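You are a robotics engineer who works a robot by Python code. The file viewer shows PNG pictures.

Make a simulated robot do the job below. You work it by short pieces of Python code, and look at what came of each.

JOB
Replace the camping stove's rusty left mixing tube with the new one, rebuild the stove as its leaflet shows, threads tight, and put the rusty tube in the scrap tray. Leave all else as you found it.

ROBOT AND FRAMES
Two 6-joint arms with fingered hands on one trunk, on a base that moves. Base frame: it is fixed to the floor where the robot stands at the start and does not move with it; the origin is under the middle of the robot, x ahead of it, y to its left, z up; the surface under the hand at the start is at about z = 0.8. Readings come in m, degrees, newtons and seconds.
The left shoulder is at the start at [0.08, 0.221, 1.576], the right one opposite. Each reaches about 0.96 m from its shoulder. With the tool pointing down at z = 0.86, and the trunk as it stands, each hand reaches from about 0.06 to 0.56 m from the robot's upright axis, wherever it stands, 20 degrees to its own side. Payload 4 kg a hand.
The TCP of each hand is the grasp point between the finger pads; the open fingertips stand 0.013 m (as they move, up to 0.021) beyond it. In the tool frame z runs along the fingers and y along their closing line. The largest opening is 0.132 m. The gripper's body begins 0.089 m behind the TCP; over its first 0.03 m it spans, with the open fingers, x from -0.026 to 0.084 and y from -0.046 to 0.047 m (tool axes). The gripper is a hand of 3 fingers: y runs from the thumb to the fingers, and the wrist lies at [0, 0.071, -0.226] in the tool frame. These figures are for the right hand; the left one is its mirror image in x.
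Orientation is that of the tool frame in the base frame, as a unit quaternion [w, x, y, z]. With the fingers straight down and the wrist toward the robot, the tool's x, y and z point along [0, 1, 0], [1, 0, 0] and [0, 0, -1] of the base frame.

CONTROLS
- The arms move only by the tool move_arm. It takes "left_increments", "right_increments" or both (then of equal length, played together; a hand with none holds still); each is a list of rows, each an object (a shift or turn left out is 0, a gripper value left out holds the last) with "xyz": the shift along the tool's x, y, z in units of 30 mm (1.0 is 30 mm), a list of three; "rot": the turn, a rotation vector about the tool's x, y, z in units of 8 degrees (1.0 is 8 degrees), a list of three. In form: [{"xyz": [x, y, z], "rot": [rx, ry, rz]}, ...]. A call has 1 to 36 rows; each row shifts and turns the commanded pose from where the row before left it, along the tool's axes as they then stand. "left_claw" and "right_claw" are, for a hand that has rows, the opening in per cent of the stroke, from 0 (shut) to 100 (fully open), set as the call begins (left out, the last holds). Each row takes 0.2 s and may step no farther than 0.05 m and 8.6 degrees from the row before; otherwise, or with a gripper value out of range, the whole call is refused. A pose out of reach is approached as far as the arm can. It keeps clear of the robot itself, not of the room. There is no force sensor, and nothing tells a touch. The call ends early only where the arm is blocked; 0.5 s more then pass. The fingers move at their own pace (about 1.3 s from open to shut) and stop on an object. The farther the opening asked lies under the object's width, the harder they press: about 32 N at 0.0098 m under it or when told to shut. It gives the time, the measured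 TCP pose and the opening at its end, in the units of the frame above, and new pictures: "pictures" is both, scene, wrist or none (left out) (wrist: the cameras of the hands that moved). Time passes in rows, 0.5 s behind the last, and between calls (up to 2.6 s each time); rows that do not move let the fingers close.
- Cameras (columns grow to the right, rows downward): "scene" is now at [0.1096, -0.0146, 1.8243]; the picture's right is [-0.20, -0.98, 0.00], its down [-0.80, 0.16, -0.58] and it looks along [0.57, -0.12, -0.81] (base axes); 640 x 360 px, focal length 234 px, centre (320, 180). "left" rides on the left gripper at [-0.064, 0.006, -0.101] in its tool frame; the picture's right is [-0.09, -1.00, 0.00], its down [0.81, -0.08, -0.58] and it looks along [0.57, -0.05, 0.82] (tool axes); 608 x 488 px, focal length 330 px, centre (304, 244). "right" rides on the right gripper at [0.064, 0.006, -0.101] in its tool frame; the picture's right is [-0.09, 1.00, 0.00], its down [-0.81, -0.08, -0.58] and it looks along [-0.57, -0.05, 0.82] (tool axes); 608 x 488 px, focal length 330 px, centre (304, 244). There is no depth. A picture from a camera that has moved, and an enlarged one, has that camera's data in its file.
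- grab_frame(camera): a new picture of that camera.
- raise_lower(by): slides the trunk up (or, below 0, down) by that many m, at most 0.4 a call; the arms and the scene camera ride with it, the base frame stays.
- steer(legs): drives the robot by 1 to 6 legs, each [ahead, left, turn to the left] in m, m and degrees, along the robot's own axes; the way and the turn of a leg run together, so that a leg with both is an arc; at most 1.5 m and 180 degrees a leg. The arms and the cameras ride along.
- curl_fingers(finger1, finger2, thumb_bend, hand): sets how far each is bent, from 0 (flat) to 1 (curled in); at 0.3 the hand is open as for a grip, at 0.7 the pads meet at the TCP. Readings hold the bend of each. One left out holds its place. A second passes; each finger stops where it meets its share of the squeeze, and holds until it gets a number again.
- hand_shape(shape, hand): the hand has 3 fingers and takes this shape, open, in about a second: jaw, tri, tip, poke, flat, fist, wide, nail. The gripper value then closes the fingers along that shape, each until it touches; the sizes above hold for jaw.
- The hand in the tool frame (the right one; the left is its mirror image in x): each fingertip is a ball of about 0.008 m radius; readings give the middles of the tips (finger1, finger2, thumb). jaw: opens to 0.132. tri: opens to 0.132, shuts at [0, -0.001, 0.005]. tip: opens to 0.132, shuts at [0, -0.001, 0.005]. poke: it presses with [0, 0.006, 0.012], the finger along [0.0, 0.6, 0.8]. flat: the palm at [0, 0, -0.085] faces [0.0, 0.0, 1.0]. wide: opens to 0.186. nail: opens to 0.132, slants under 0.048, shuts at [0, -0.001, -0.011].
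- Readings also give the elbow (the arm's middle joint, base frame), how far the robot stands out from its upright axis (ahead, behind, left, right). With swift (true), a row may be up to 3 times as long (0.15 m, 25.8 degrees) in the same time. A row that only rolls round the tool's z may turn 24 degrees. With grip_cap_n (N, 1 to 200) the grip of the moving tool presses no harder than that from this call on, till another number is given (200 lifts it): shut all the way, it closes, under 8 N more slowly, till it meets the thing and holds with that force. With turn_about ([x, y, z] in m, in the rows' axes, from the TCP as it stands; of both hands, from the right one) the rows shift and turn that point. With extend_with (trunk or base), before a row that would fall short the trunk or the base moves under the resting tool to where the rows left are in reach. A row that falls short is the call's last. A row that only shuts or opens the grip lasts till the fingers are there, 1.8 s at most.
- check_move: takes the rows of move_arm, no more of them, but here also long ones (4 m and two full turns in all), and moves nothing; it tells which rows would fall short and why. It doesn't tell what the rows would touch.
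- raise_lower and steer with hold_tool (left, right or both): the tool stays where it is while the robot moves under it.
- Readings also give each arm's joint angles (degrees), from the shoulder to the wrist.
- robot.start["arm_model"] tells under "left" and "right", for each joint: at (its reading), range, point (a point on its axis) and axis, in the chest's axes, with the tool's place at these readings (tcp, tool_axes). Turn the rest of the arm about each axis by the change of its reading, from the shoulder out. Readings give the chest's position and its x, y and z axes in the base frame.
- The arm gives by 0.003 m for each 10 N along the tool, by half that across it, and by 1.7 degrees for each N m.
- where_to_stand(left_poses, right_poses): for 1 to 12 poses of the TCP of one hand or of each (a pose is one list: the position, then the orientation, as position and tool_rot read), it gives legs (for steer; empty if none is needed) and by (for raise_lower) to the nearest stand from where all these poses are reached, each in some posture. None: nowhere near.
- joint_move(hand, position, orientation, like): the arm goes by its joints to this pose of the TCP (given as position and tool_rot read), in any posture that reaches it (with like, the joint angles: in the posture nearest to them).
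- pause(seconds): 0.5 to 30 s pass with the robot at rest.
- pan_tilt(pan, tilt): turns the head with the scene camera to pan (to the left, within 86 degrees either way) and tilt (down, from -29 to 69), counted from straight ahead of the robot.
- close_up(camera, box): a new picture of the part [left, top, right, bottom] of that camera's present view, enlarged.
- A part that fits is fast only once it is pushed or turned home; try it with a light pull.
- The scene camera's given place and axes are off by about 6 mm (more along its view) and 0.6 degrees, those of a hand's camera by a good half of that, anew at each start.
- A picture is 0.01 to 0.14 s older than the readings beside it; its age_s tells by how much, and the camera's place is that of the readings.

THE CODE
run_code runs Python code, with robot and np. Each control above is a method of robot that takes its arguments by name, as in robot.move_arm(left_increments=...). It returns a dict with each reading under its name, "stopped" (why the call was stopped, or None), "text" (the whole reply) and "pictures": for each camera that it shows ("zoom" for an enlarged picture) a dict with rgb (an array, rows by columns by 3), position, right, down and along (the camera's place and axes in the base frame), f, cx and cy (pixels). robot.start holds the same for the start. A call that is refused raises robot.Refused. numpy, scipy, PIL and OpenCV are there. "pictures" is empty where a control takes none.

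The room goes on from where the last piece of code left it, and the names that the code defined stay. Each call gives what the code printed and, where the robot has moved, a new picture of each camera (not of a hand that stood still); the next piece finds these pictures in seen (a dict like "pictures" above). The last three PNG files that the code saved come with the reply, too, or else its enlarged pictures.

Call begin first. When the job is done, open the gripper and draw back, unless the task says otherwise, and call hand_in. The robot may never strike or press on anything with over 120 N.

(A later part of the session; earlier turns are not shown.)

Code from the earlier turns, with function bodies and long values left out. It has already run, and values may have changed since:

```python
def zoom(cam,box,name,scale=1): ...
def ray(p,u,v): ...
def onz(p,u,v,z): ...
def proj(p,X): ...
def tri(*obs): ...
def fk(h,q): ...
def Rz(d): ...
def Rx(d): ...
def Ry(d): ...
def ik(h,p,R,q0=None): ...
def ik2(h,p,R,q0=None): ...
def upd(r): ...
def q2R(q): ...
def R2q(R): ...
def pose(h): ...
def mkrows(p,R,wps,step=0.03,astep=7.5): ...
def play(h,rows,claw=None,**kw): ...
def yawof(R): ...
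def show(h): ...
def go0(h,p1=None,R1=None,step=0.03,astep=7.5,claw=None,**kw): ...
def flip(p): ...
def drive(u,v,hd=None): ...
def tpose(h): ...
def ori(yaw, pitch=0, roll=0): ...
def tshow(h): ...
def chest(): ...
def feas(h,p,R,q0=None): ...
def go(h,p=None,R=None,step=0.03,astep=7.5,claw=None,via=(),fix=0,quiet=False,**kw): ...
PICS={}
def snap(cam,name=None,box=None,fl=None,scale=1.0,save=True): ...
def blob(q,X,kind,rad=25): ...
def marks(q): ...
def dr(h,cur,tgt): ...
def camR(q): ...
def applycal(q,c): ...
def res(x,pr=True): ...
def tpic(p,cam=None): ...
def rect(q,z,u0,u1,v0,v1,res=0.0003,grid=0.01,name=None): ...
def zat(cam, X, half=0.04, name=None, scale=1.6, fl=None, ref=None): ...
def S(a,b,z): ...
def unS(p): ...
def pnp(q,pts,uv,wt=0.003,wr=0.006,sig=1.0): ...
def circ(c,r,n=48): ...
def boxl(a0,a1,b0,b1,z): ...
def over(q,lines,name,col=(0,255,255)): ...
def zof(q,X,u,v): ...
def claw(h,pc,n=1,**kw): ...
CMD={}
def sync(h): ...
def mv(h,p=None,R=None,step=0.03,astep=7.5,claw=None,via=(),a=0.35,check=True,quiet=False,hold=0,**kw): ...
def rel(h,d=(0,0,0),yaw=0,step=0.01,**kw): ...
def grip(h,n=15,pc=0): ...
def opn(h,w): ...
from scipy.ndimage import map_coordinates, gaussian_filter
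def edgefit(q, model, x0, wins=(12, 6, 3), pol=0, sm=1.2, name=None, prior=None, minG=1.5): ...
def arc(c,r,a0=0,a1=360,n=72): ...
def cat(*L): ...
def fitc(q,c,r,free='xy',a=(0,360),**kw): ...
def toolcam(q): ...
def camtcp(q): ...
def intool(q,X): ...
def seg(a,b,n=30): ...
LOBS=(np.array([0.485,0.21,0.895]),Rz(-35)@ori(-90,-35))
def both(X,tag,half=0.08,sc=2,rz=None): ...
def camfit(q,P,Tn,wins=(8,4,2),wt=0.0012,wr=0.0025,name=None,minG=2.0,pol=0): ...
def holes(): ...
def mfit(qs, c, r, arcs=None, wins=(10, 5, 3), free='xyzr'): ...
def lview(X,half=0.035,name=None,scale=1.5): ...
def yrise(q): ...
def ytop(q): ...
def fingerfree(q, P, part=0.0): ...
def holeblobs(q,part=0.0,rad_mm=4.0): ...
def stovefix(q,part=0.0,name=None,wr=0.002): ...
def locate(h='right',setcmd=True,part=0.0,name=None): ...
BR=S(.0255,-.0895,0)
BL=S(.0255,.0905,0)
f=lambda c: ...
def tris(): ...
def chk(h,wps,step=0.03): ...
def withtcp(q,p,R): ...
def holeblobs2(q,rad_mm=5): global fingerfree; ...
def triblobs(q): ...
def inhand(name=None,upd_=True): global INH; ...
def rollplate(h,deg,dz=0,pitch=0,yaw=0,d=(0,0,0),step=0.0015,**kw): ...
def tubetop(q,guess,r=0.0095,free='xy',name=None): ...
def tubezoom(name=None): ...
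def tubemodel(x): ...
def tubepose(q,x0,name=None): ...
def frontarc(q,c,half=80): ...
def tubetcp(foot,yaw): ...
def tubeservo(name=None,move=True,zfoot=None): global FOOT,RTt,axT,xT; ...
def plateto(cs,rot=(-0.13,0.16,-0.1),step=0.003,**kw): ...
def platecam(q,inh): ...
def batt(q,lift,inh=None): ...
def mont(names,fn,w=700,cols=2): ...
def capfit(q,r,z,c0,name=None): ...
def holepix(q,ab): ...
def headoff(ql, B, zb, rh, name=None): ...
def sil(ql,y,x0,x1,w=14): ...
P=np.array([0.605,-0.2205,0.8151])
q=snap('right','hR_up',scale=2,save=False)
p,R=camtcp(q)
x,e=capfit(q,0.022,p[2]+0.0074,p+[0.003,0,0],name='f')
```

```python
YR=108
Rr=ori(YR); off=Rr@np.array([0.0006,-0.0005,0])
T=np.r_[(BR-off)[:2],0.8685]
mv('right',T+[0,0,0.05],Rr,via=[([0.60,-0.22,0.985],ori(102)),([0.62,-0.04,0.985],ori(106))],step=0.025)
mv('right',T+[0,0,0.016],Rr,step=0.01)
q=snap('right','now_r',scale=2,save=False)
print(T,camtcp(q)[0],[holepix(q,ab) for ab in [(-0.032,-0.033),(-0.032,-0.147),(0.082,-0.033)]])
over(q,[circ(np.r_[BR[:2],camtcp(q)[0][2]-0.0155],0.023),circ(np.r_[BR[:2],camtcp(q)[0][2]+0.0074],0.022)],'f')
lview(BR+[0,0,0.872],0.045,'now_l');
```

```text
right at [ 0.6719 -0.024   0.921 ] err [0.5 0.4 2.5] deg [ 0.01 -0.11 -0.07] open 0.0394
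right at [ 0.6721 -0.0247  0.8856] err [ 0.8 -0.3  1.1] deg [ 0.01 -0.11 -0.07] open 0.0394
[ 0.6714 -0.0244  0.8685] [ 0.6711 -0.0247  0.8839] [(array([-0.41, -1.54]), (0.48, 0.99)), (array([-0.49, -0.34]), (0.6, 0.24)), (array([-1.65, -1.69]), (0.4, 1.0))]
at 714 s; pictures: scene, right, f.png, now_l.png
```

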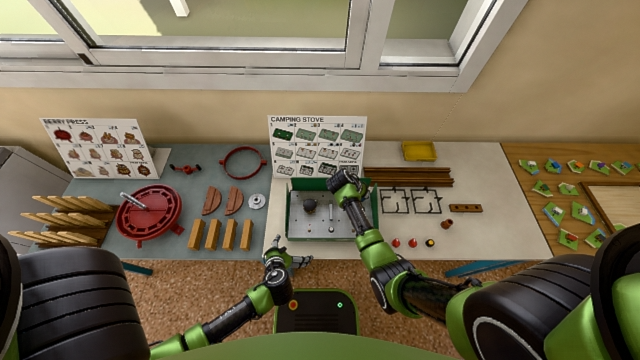

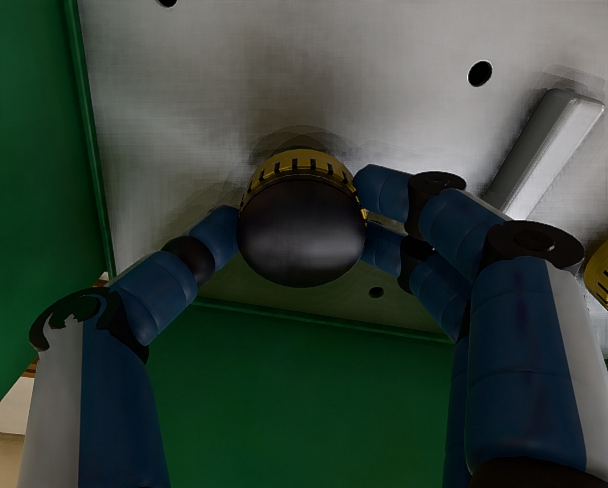

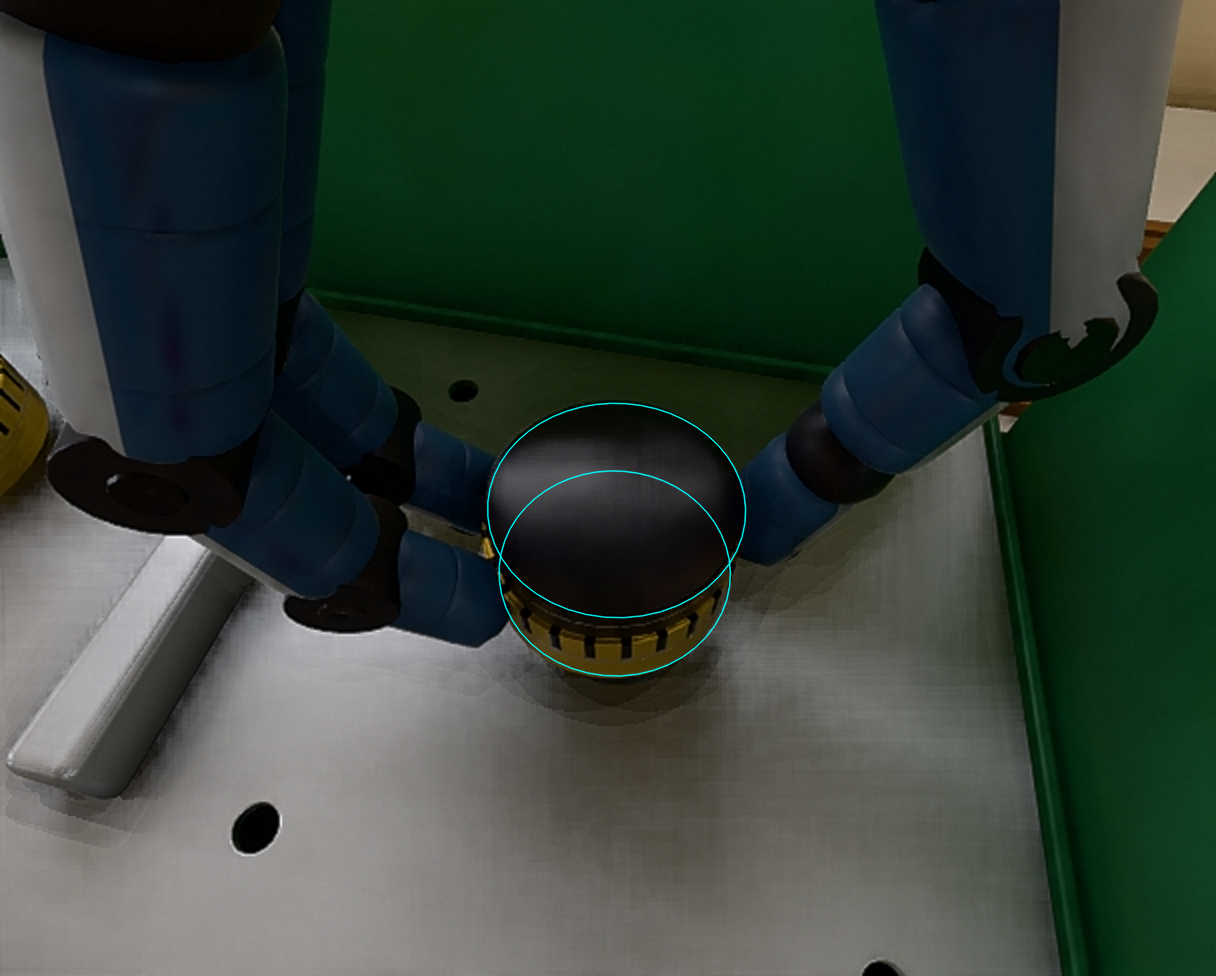

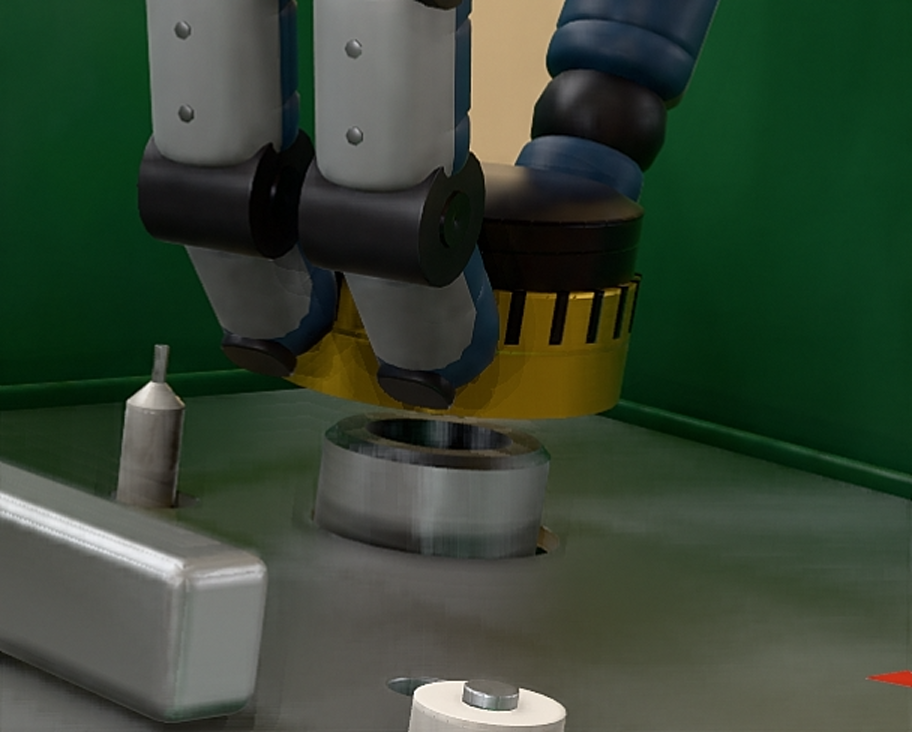

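```python
def azs(ql,x,y,w=8):
    g=gaussian_filter(ql['rgb'].astype(float),(2,1,0)); r=g[y,x-w:x+w+1]; d=np.linalg.norm(r[2:]-r[:-2],axis=1); xx=x-w+1+int(d.argmax())
    return xx,np.degrees(np.arctan2(*ray(ql,xx,y)[1][[1,0]]))
def lat(ql,B,pts):
    D=np.linalg.norm((B-ql['position'])[:2]); a0=np.degrees(np.arctan2(*(B-ql['position'])[[1,0]]))
    return [(xx,round(-D*np.sin(np.radians(a-a0))*1000,1)) for xx,a in [azs(ql,*p) for p in pts]]
ql=PICS['now_l']; print(lat(ql,BR,[(318,490),(545,500),(624,380),(638,255),(284,375)]))
k=912/700
ql=PICS['cR_24_l']; print(ql['rgb'].shape,lat(ql,BR,[(int(196*k),int(355*k)),(int(459*k),int(385*k))]))
ql=PICS['hR_14_l']; print(lat(ql,BR,[(int(241*k),int(380*k)),(int(415*k),int(385*k)),(int(471*k),int(305*k))]))
lview(BR+[0,0,0.868],0.03,'now_l2');
```

```text
[(317, np.float64(-14.5)), (541, np.float64(15.2)), (622, np.float64(22.9)), (636, np.float64(22.0)), (289, np.float64(-20.3))]
(732, 912, 3) [(255, np.float64(-24.7)), (596, np.float64(20.5))]
[(313, np.float64(-16.4)), (540, np.float64(13.4)), (613, np.float64(20.5))]
at 714 s; pictures: now_l2.png
```

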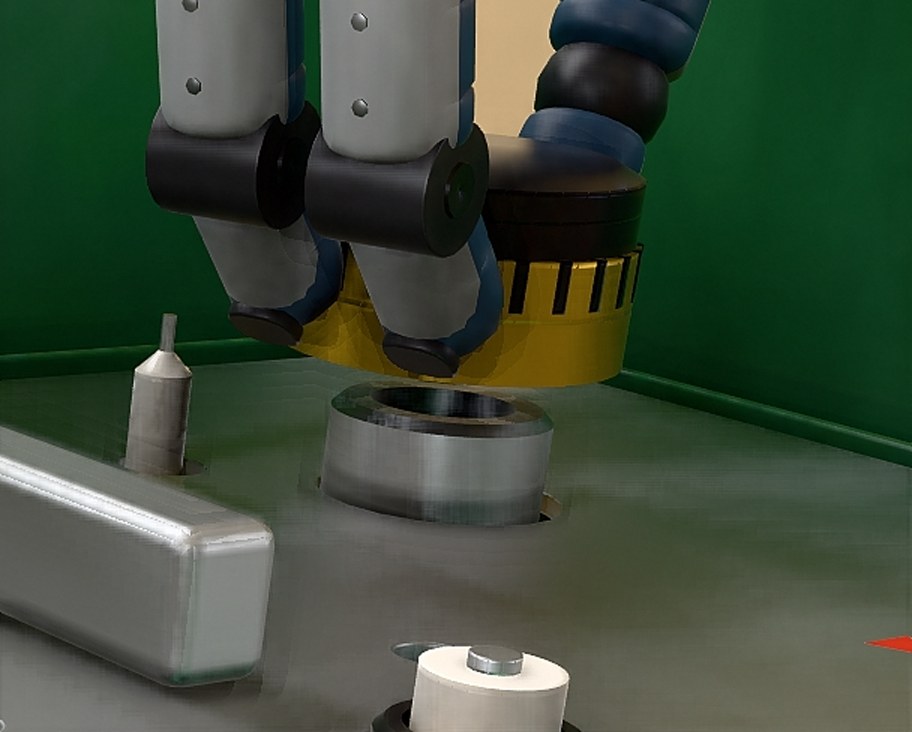

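```python
rel('right',[0,-0.0003,-0.010],step=0.0015)
a=lview(BR+[0,0,0.868],0.04,'a')
rel('right',[0,0,0.8682-CMD['right'][0][2]],step=0.001)
b=lview(BR+[0,0,0.868],0.04,'b')
q=snap('right','now_r',scale=2,save=False)
print(camtcp(q)[0],[holepix(q,ab) for ab in [(-0.032,-0.033),(0.082,-0.033)]])
mont(['a','b','cR_24_l','now_r'],'m1')
```

```text
right at [ 0.6718 -0.0233  0.8746] err [ 0.1  1.5 -0.3] deg [-0.1  -0.2  -0.05] open 0.0394
right at [ 0.6721 -0.0228  0.869 ] err [0.5 2.  0.8] deg [ 0.01 -0.07 -0.05] open 0.0394
[ 0.673  -0.0229  0.8697] [(array([ 1.23, -0.18]), (0.79, 0.78)), (array([ 1.51, -0.28]), (0.44, 1.0))]
at 717 s; pictures: scene, right, a.png, b.png, m1.png
```

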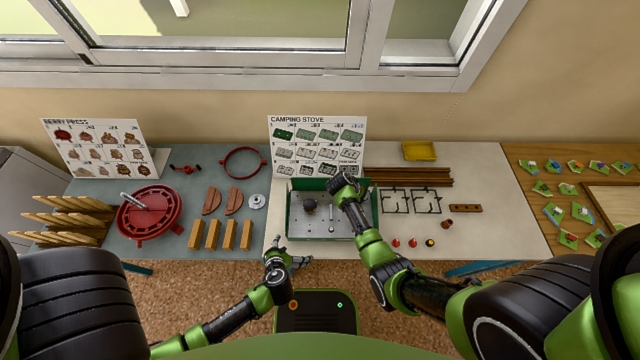

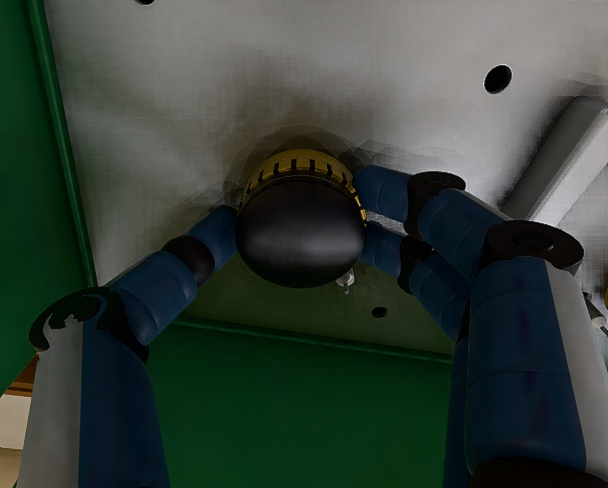

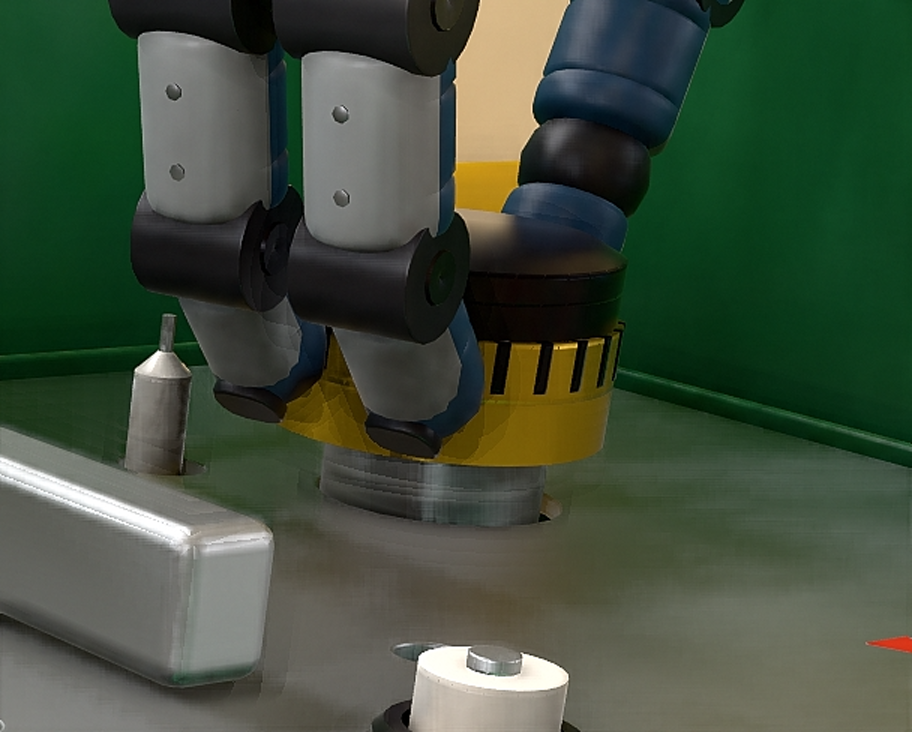

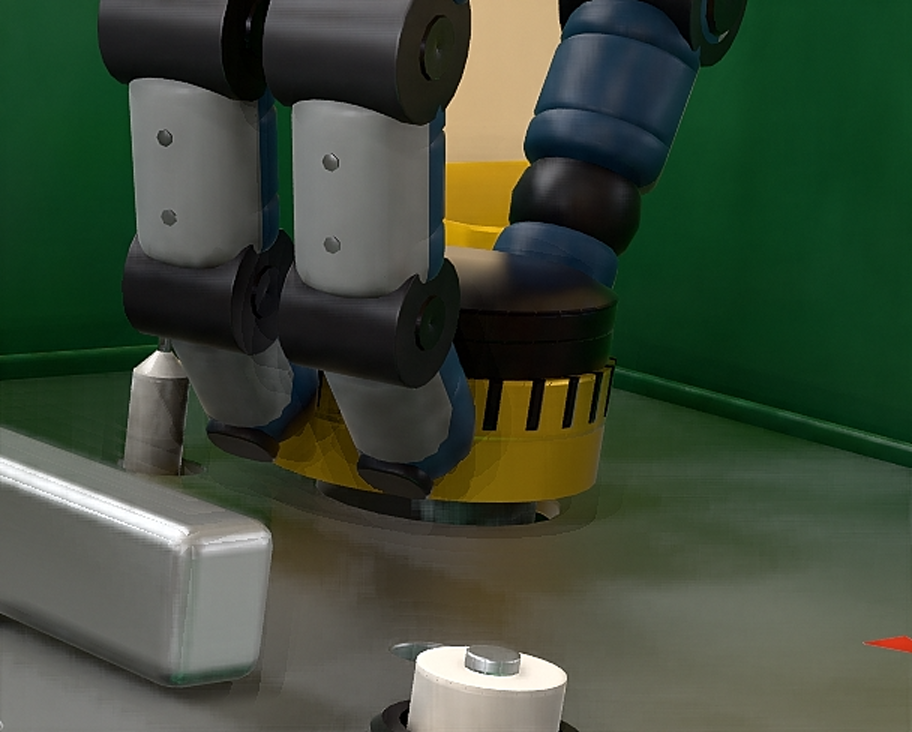

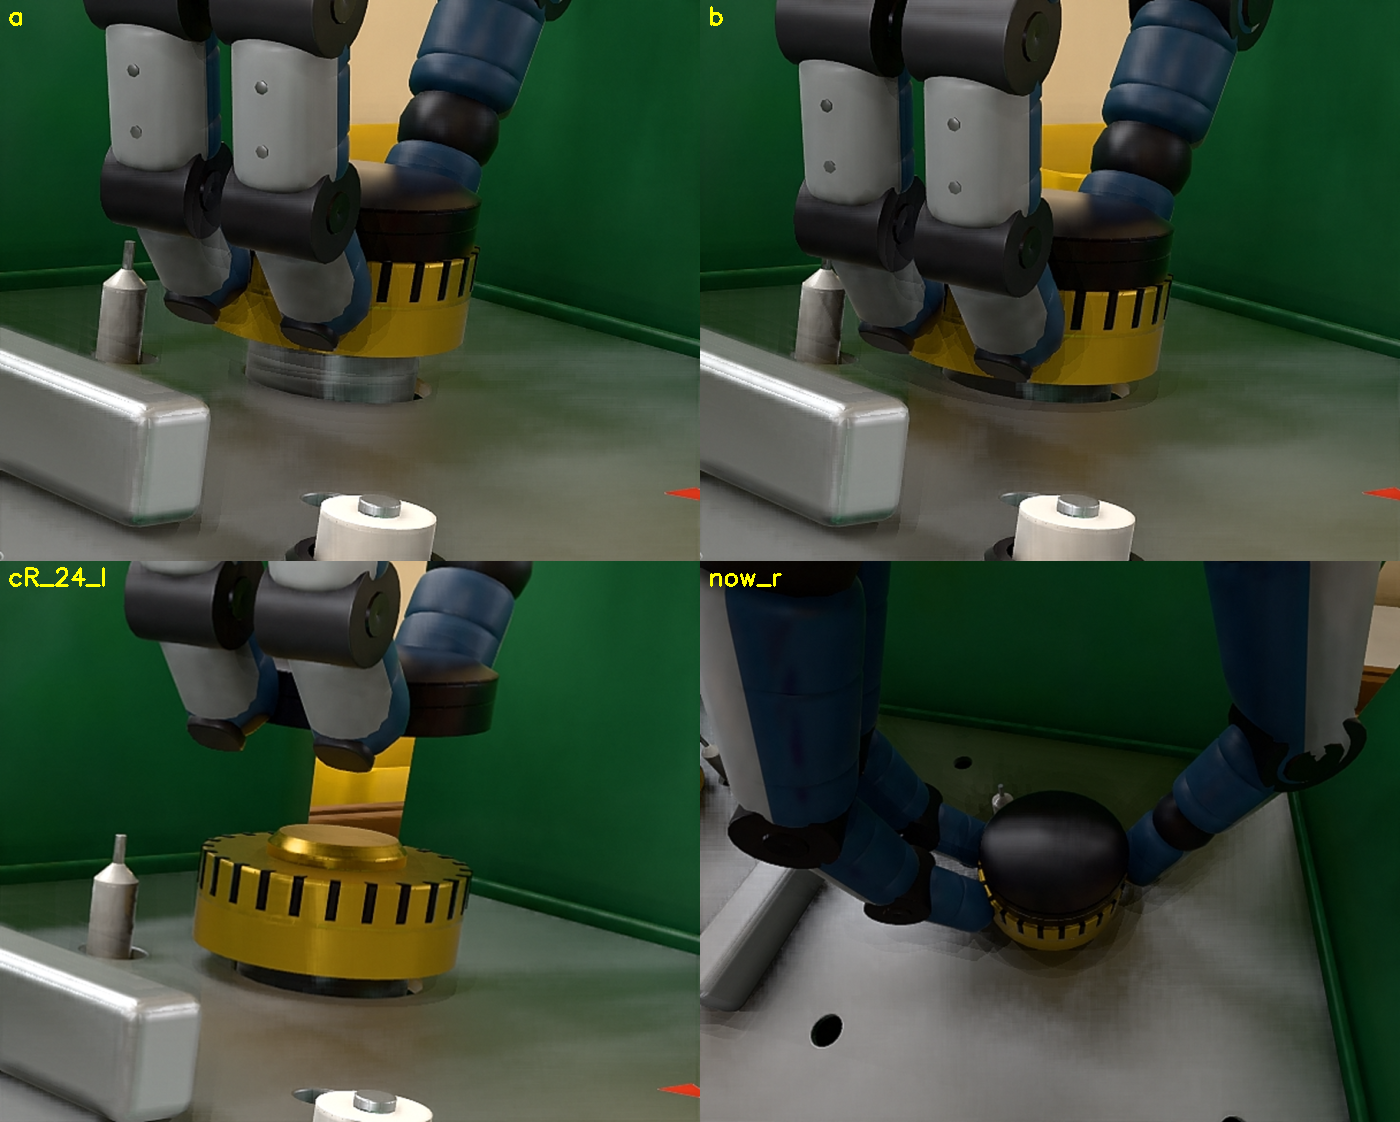

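```python
opn('right',0.062)
b=lview(BR+[0,0,0.868],0.04,'hR_set_l')
rel('right',[0,0,0.8790-CMD['right'][0][2]],step=0.004)
c=lview(BR+[0,0,0.868],0.04,'c')
q=snap('right','cR_re',scale=2,save=False)
for n in ['cR_open','cR_grip','cR_re']:
    qq=PICS[n]; c0=camtcp(qq)[0]
    x,e=capfit(qq,0.022,0.8755,c0+[0.002,0,0]); print(n,c0,yawof(camtcp(qq)[1]),x,e,np.round(intool(qq,x[:3])*1000,1),[holepix(qq,ab) for ab in [(-0.032,-0.033),(0.082,-0.033)]])
mont(['cR_open','cR_re','cR_grip_l','c'],'m1')
```

```text
right open 0.0614
right at [ 0.6726 -0.0235  0.8791] err [0.9 1.3 0.1] deg [ 0.01 -0.07 -0.05] open 0.062
cR_open [ 0.6713 -0.0265  0.8806] 107.87063011015697 [ 0.6748 -0.0257  0.8755  0.022 ] (0.53, 0.68) [-3.6 -0.3  5.1] [(array([ 0.39, -0.77]), (0.71, 0.86)), (array([ 0.73, -0.79]), (0.53, 0.99))]
cR_grip [ 0.671  -0.0266  0.8803] 107.87580185345054 [ 0.6746 -0.0236  0.8755  0.022 ] (0.48, 0.61) [-4.3  1.8  4.8] [(array([ 0.38, -0.72]), (0.76, 0.88)), (array([ 0.88, -0.81]), (0.54, 1.0))]
cR_re [ 0.674  -0.0235  0.8785] 107.9473074479931 [ 0.6752 -0.0229  0.8755  0.022 ] (0.44, 0.78) [-1.4  0.1  3. ] [(array([ 1.71, -0.26]), (0.74, 0.94)), (array([ 1.47, -0.5 ]), (0.45, 1.0))]
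at 719 s; pictures: scene, right, hR_set_l.png, c.png, m1.png
```

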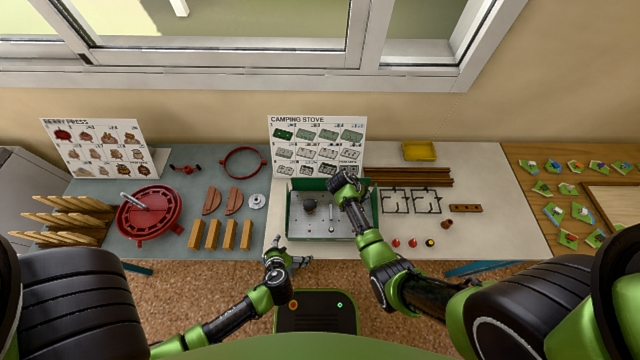

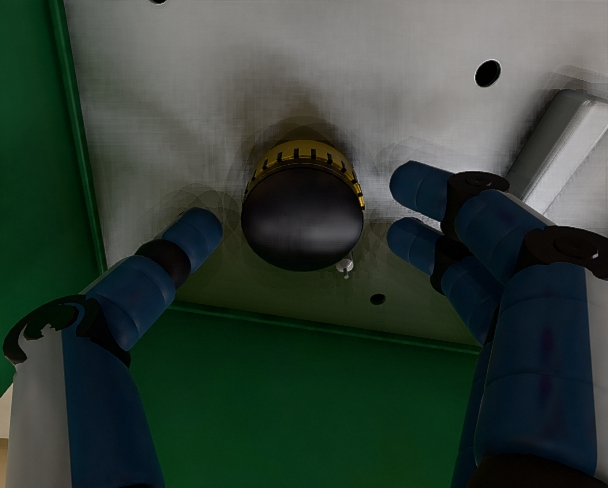

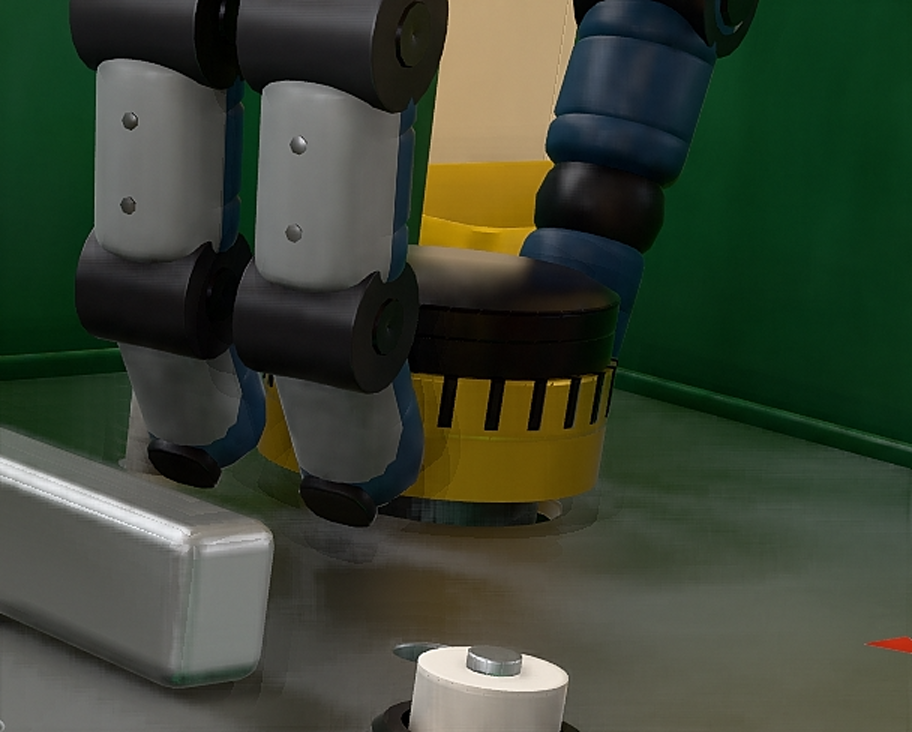

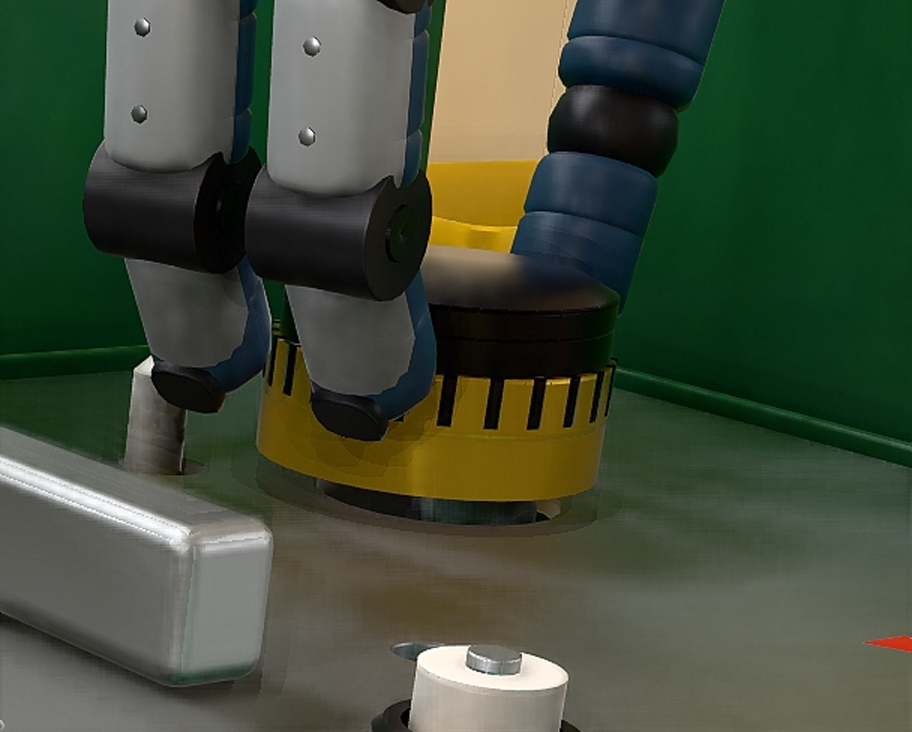

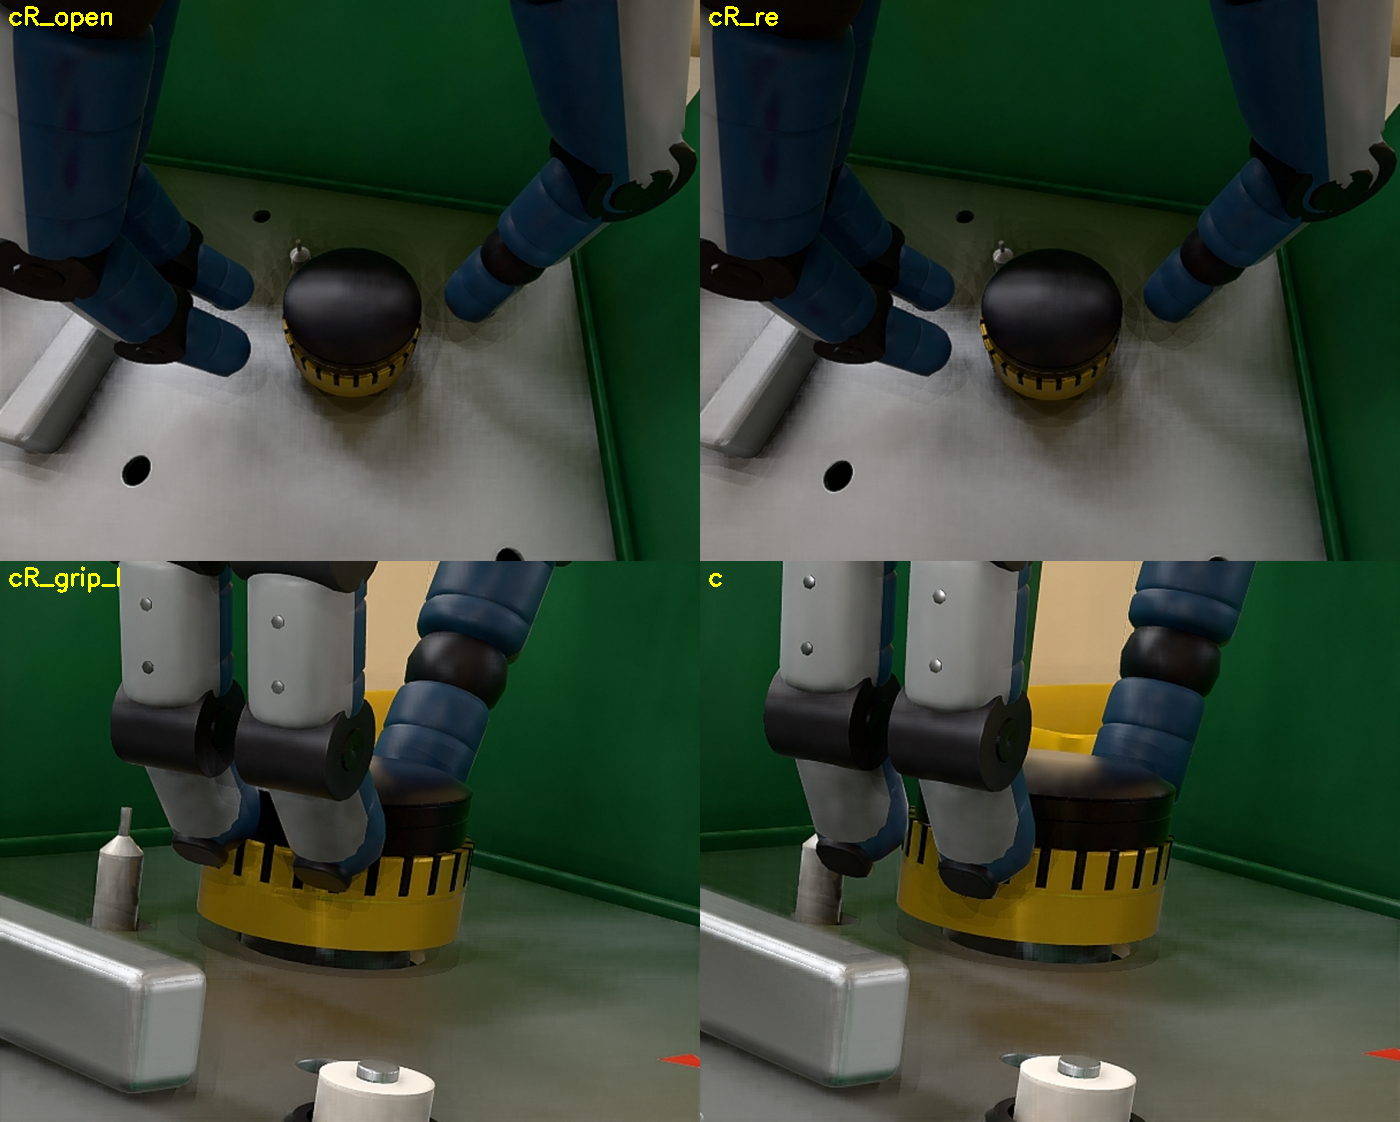

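```python
grip('right',15)
a=lview(BR+[0,0,0.868],0.04,'a')
rel('right',[0,0,0.012],step=0.003)
b=lview(BR+[0,0,0.868],0.04,'b')
q=snap('right','cR_up',scale=2,save=False)
mont(['a','b','cR_grip','cR_up'],'m1')
```

```text
right grip open 0.0367 [0.59, 0.6, 0.58] [[0.0115, 0.0264, 0.0048], [-0.0115, 0.0251, 0.0045], [-0.0002, -0.0275, 0.0033]]
right at [ 0.6722 -0.0229  0.8918] err [0.5 1.9 0.8] deg [ 0.01 -0.19 -0.05] open 0.0367
at 722 s; pictures: scene, right, a.png, b.png, m1.png
```

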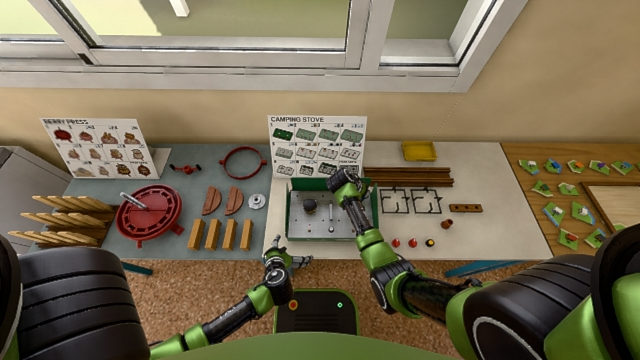

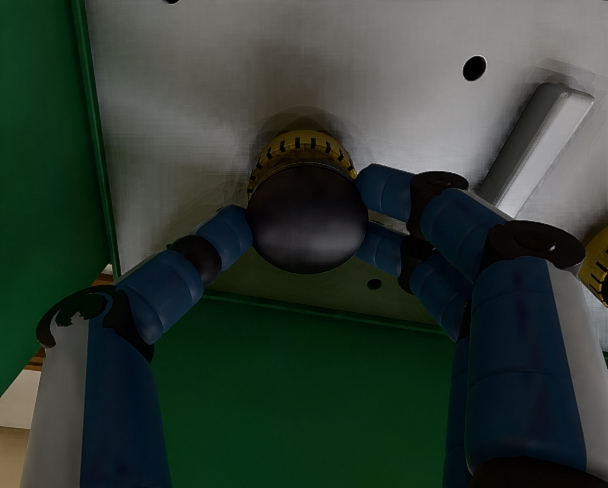

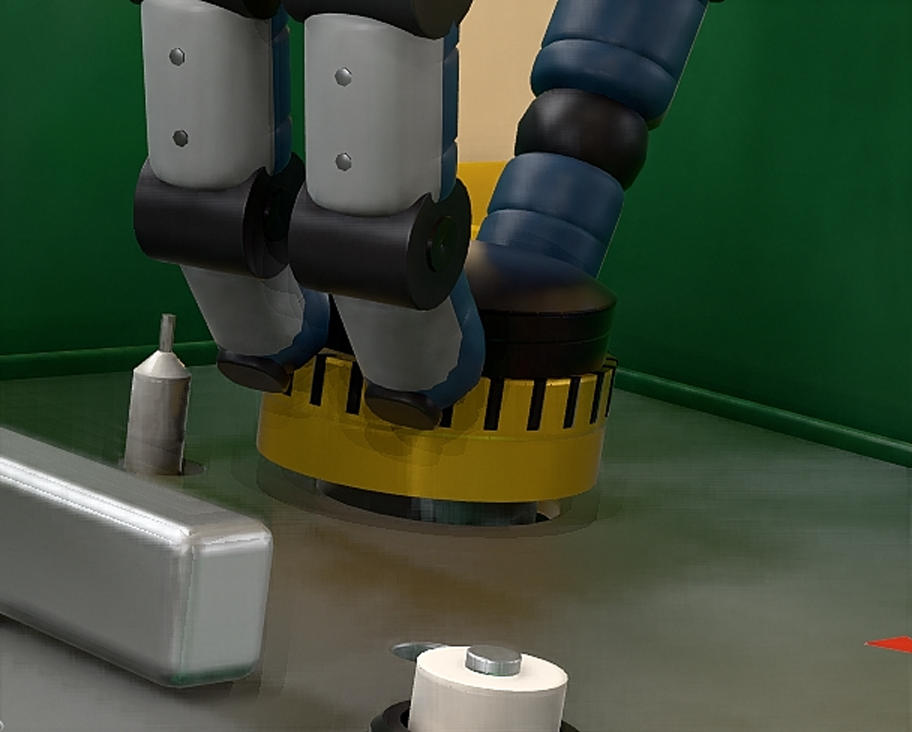

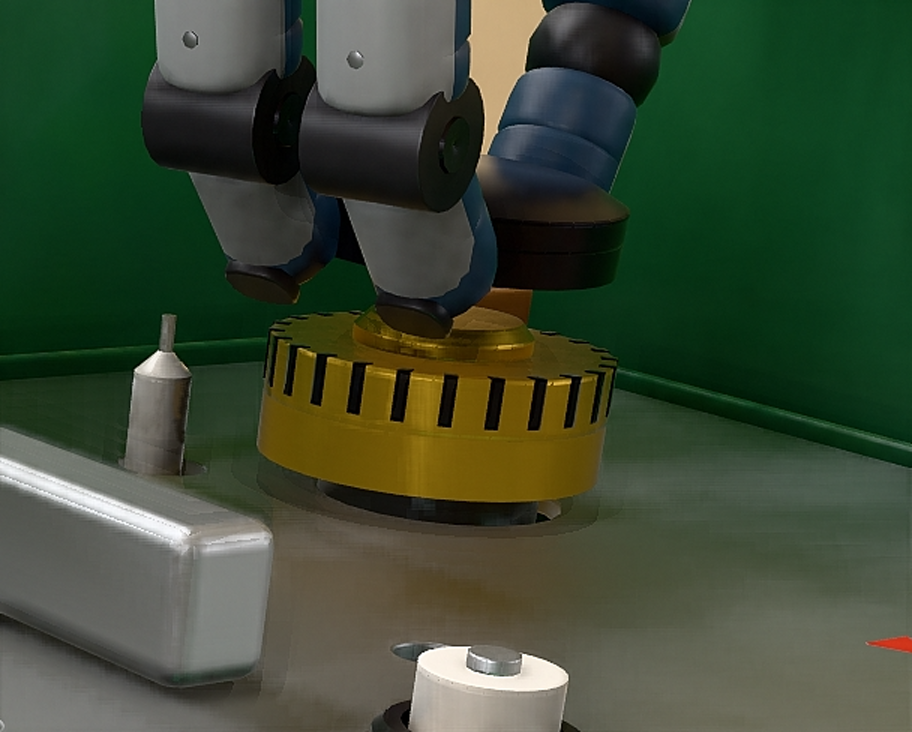

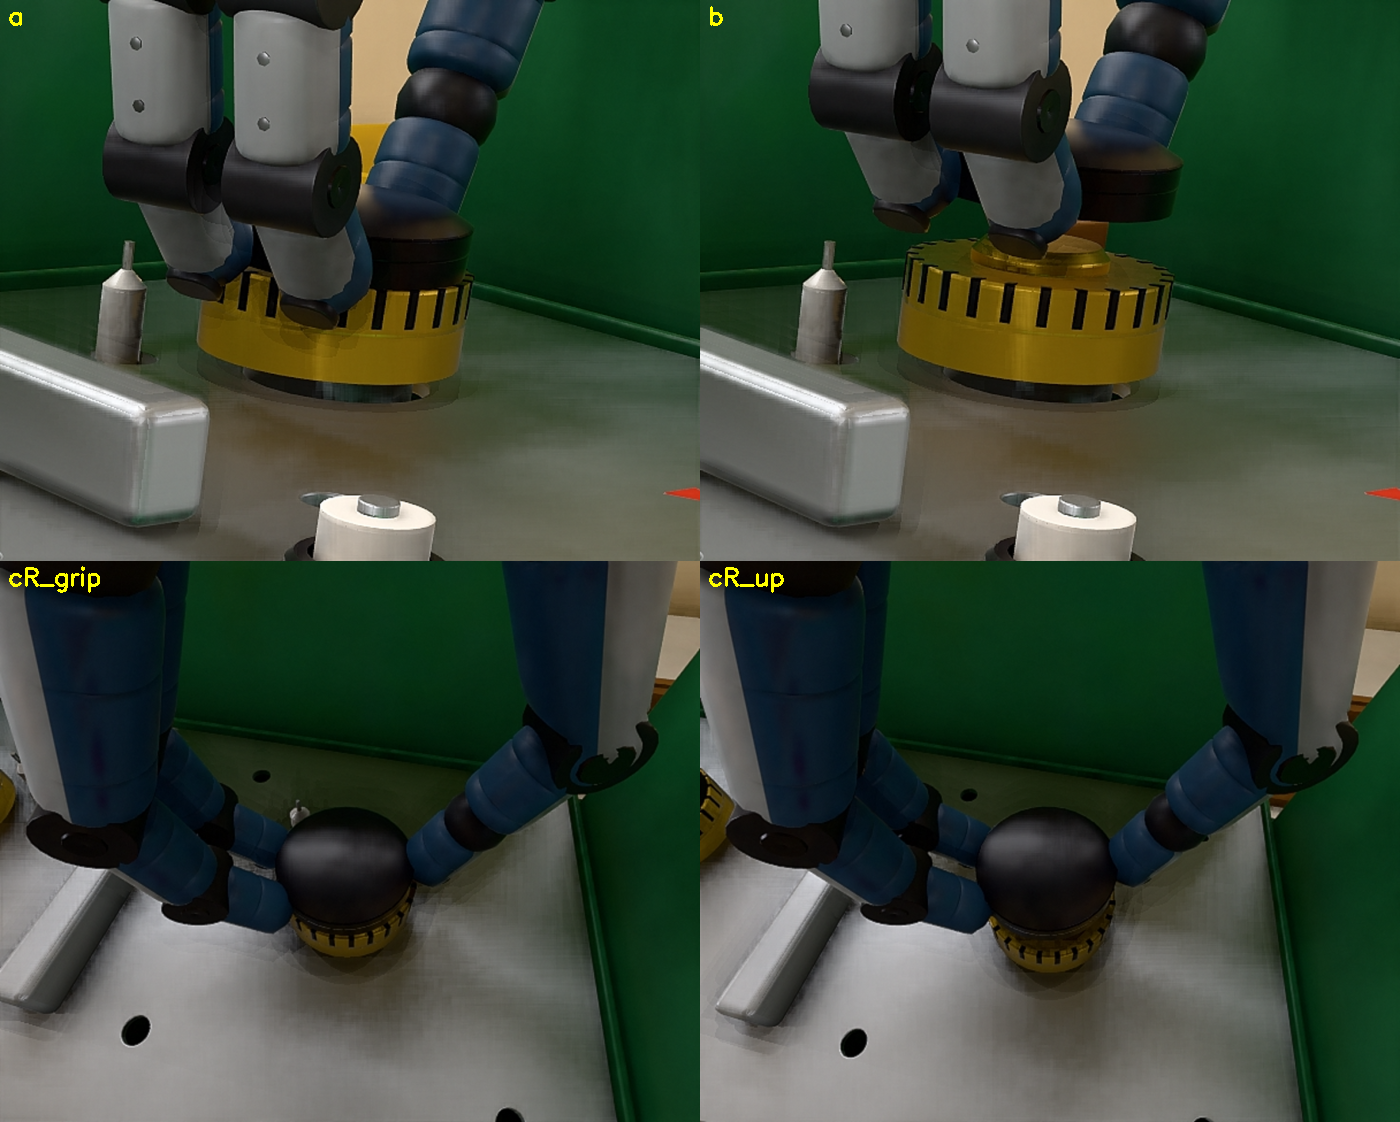

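```python
rel('right',[0,0,-0.0125],step=0.002)
a=lview(BR+[0,0,0.868],0.04,'a')
opn('right',0.062)
rel('right',[0,0,0.045],step=0.012)
b=lview(BR+[0,0,0.868],0.04,'cR_set_l')
q=snap('right','cR_set',scale=2,save=False)
mont(['a','cR_set_l','hR_set_l','cR_set'],'m1')
```

```text
right at [ 0.6724 -0.0249  0.8798] err [ 0.8 -0.1  1.3] deg [ 0.01 -0.07 -0.05] open 0.0367
right open 0.0611
right at [ 0.6715 -0.0248  0.9227] err [-0.1 -0.  -0.8] deg [ 0.01 -0.07 -0.05] open 0.0611
at 727 s; pictures: scene, right, a.png, cR_set_l.png, m1.png
```

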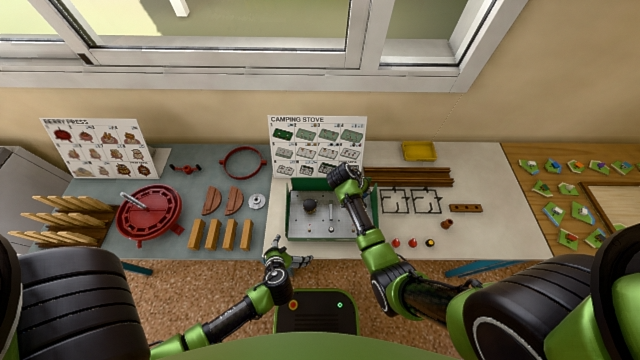

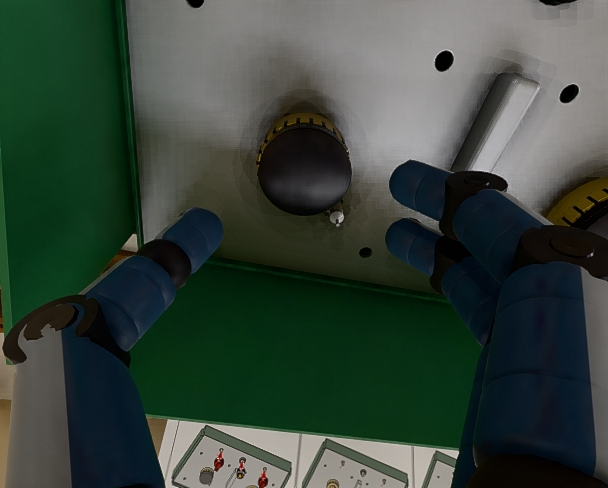

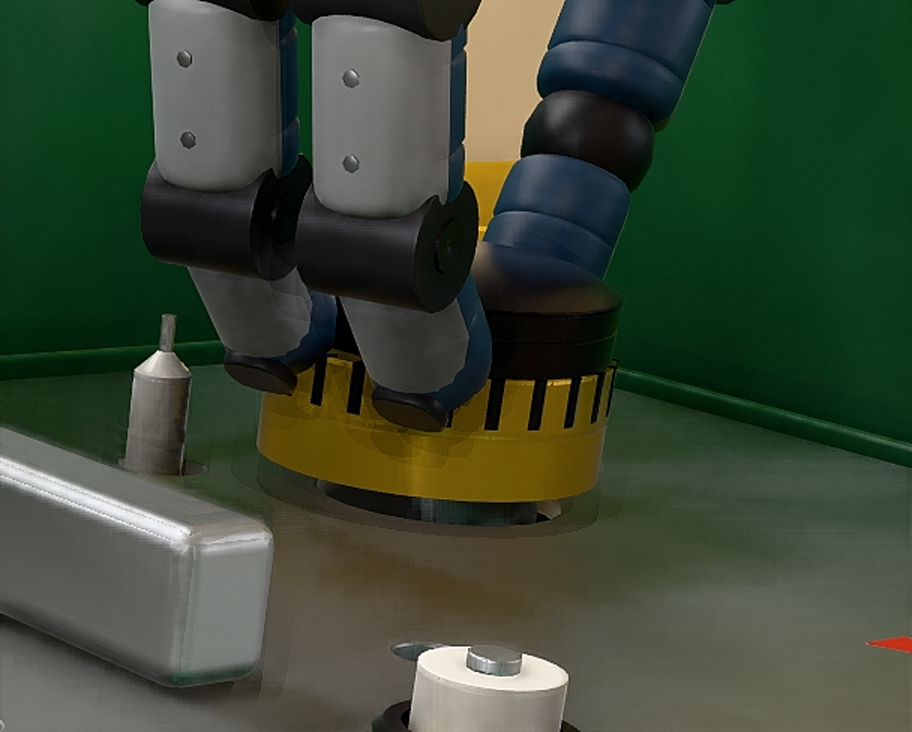

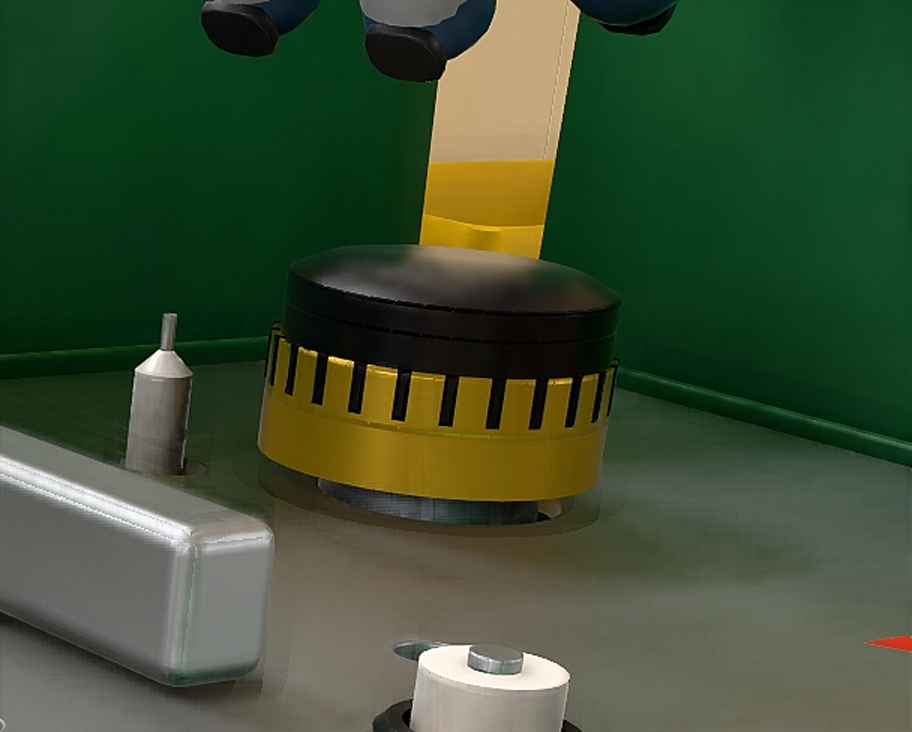

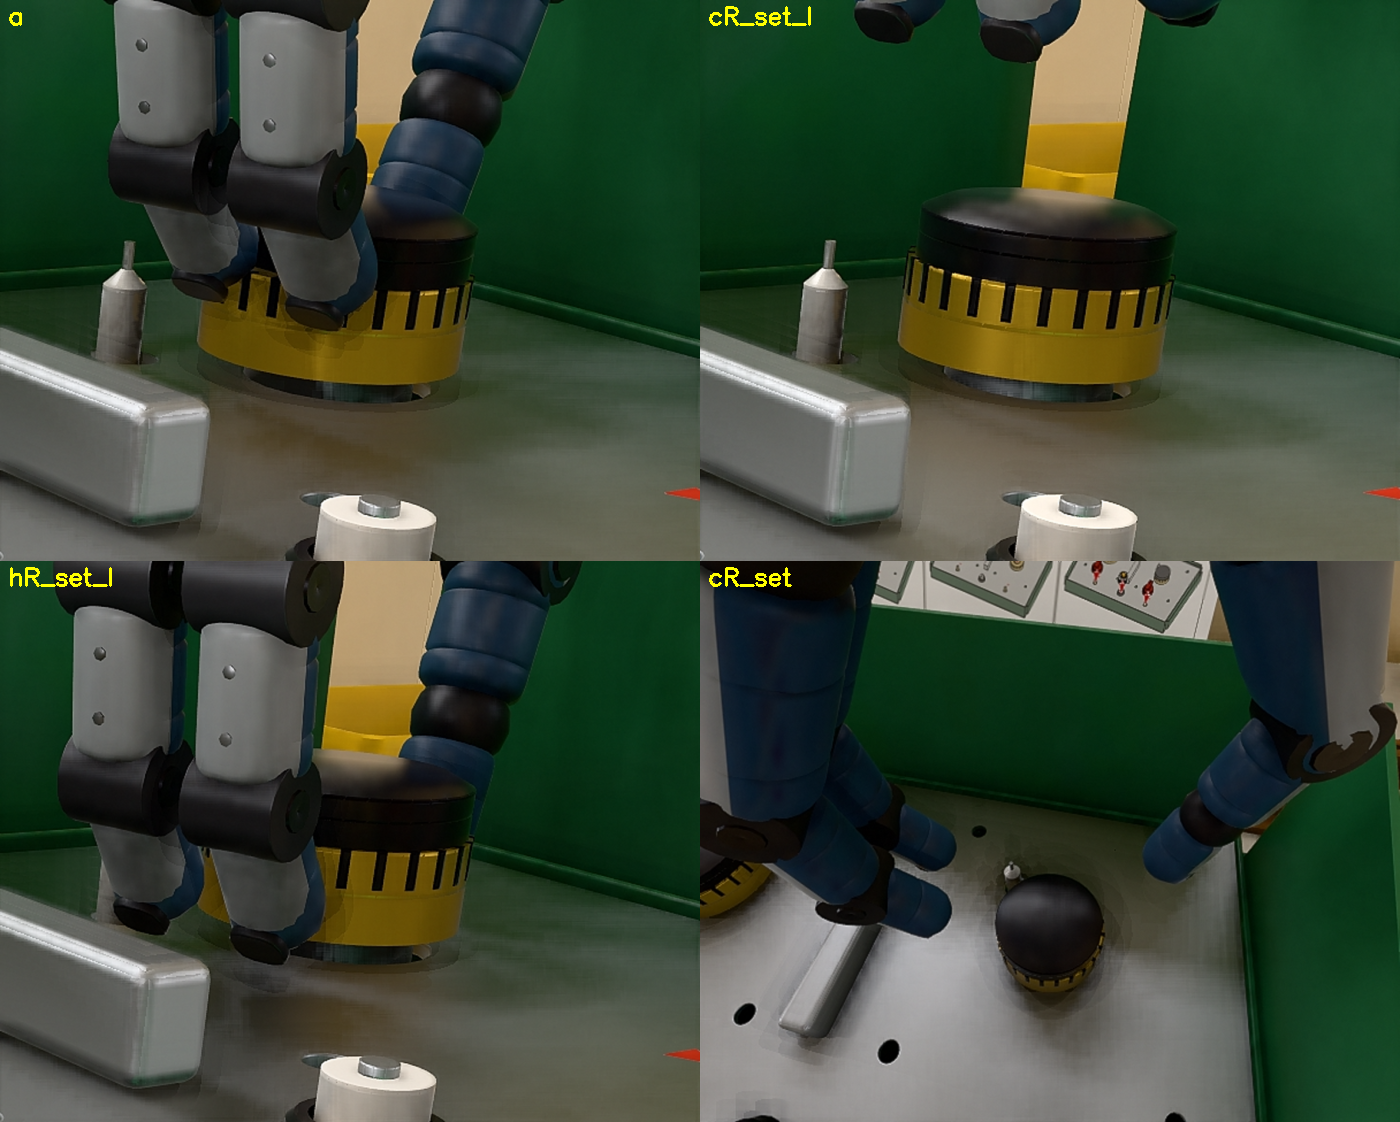

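```python
T=np.array([0.6703,0.1548,0.8790])
mv('right',T+[0,0,0.04],ori(95),via=[([0.66,0.06,0.93],ori(100))],claw=0.075/0.132*100,step=0.025)
mv('right',T,ori(95),step=0.008,a=0)
q=snap('right','cL_re',scale=2,save=False)
c0=camtcp(q)[0]; x,e=capfit(q,0.028,0.8755,c0+[0.002,0,0]); print(c0,x,e,np.round(intool(q,x[:3])*1000,1),[holepix(q,ab) for ab in [(-0.032,0.033),(-0.032,0.147)]])
over(q,[circ(np.r_[c0[:2],0.8755],0.028),circ(np.r_[c0[:2],0.853],0.029)],'f')
c=lview(BL+[0,0,0.87],0.05,'c')
```

```text
right at [0.668  0.1568 0.918 ] err [-2.3  2.  -1. ] deg [-0.24 -0.22 -0.03] open 0.0754
right at [0.6713 0.156  0.8791] err [1.  1.2 0.1] deg [ 0.23 -0.01  0.09] open 0.0754
[0.6705 0.1556 0.8793] [0.6742 0.1542 0.8755 0.028 ] (0.69, 0.6) [-3.5 -1.8  3.8] [(array([ 0.86, -0.55]), (0.9, 0.83)), (array([ 0.69, -0.49]), (0.9, 0.89))]
at 730 s; pictures: scene, right, f.png, c.png
```

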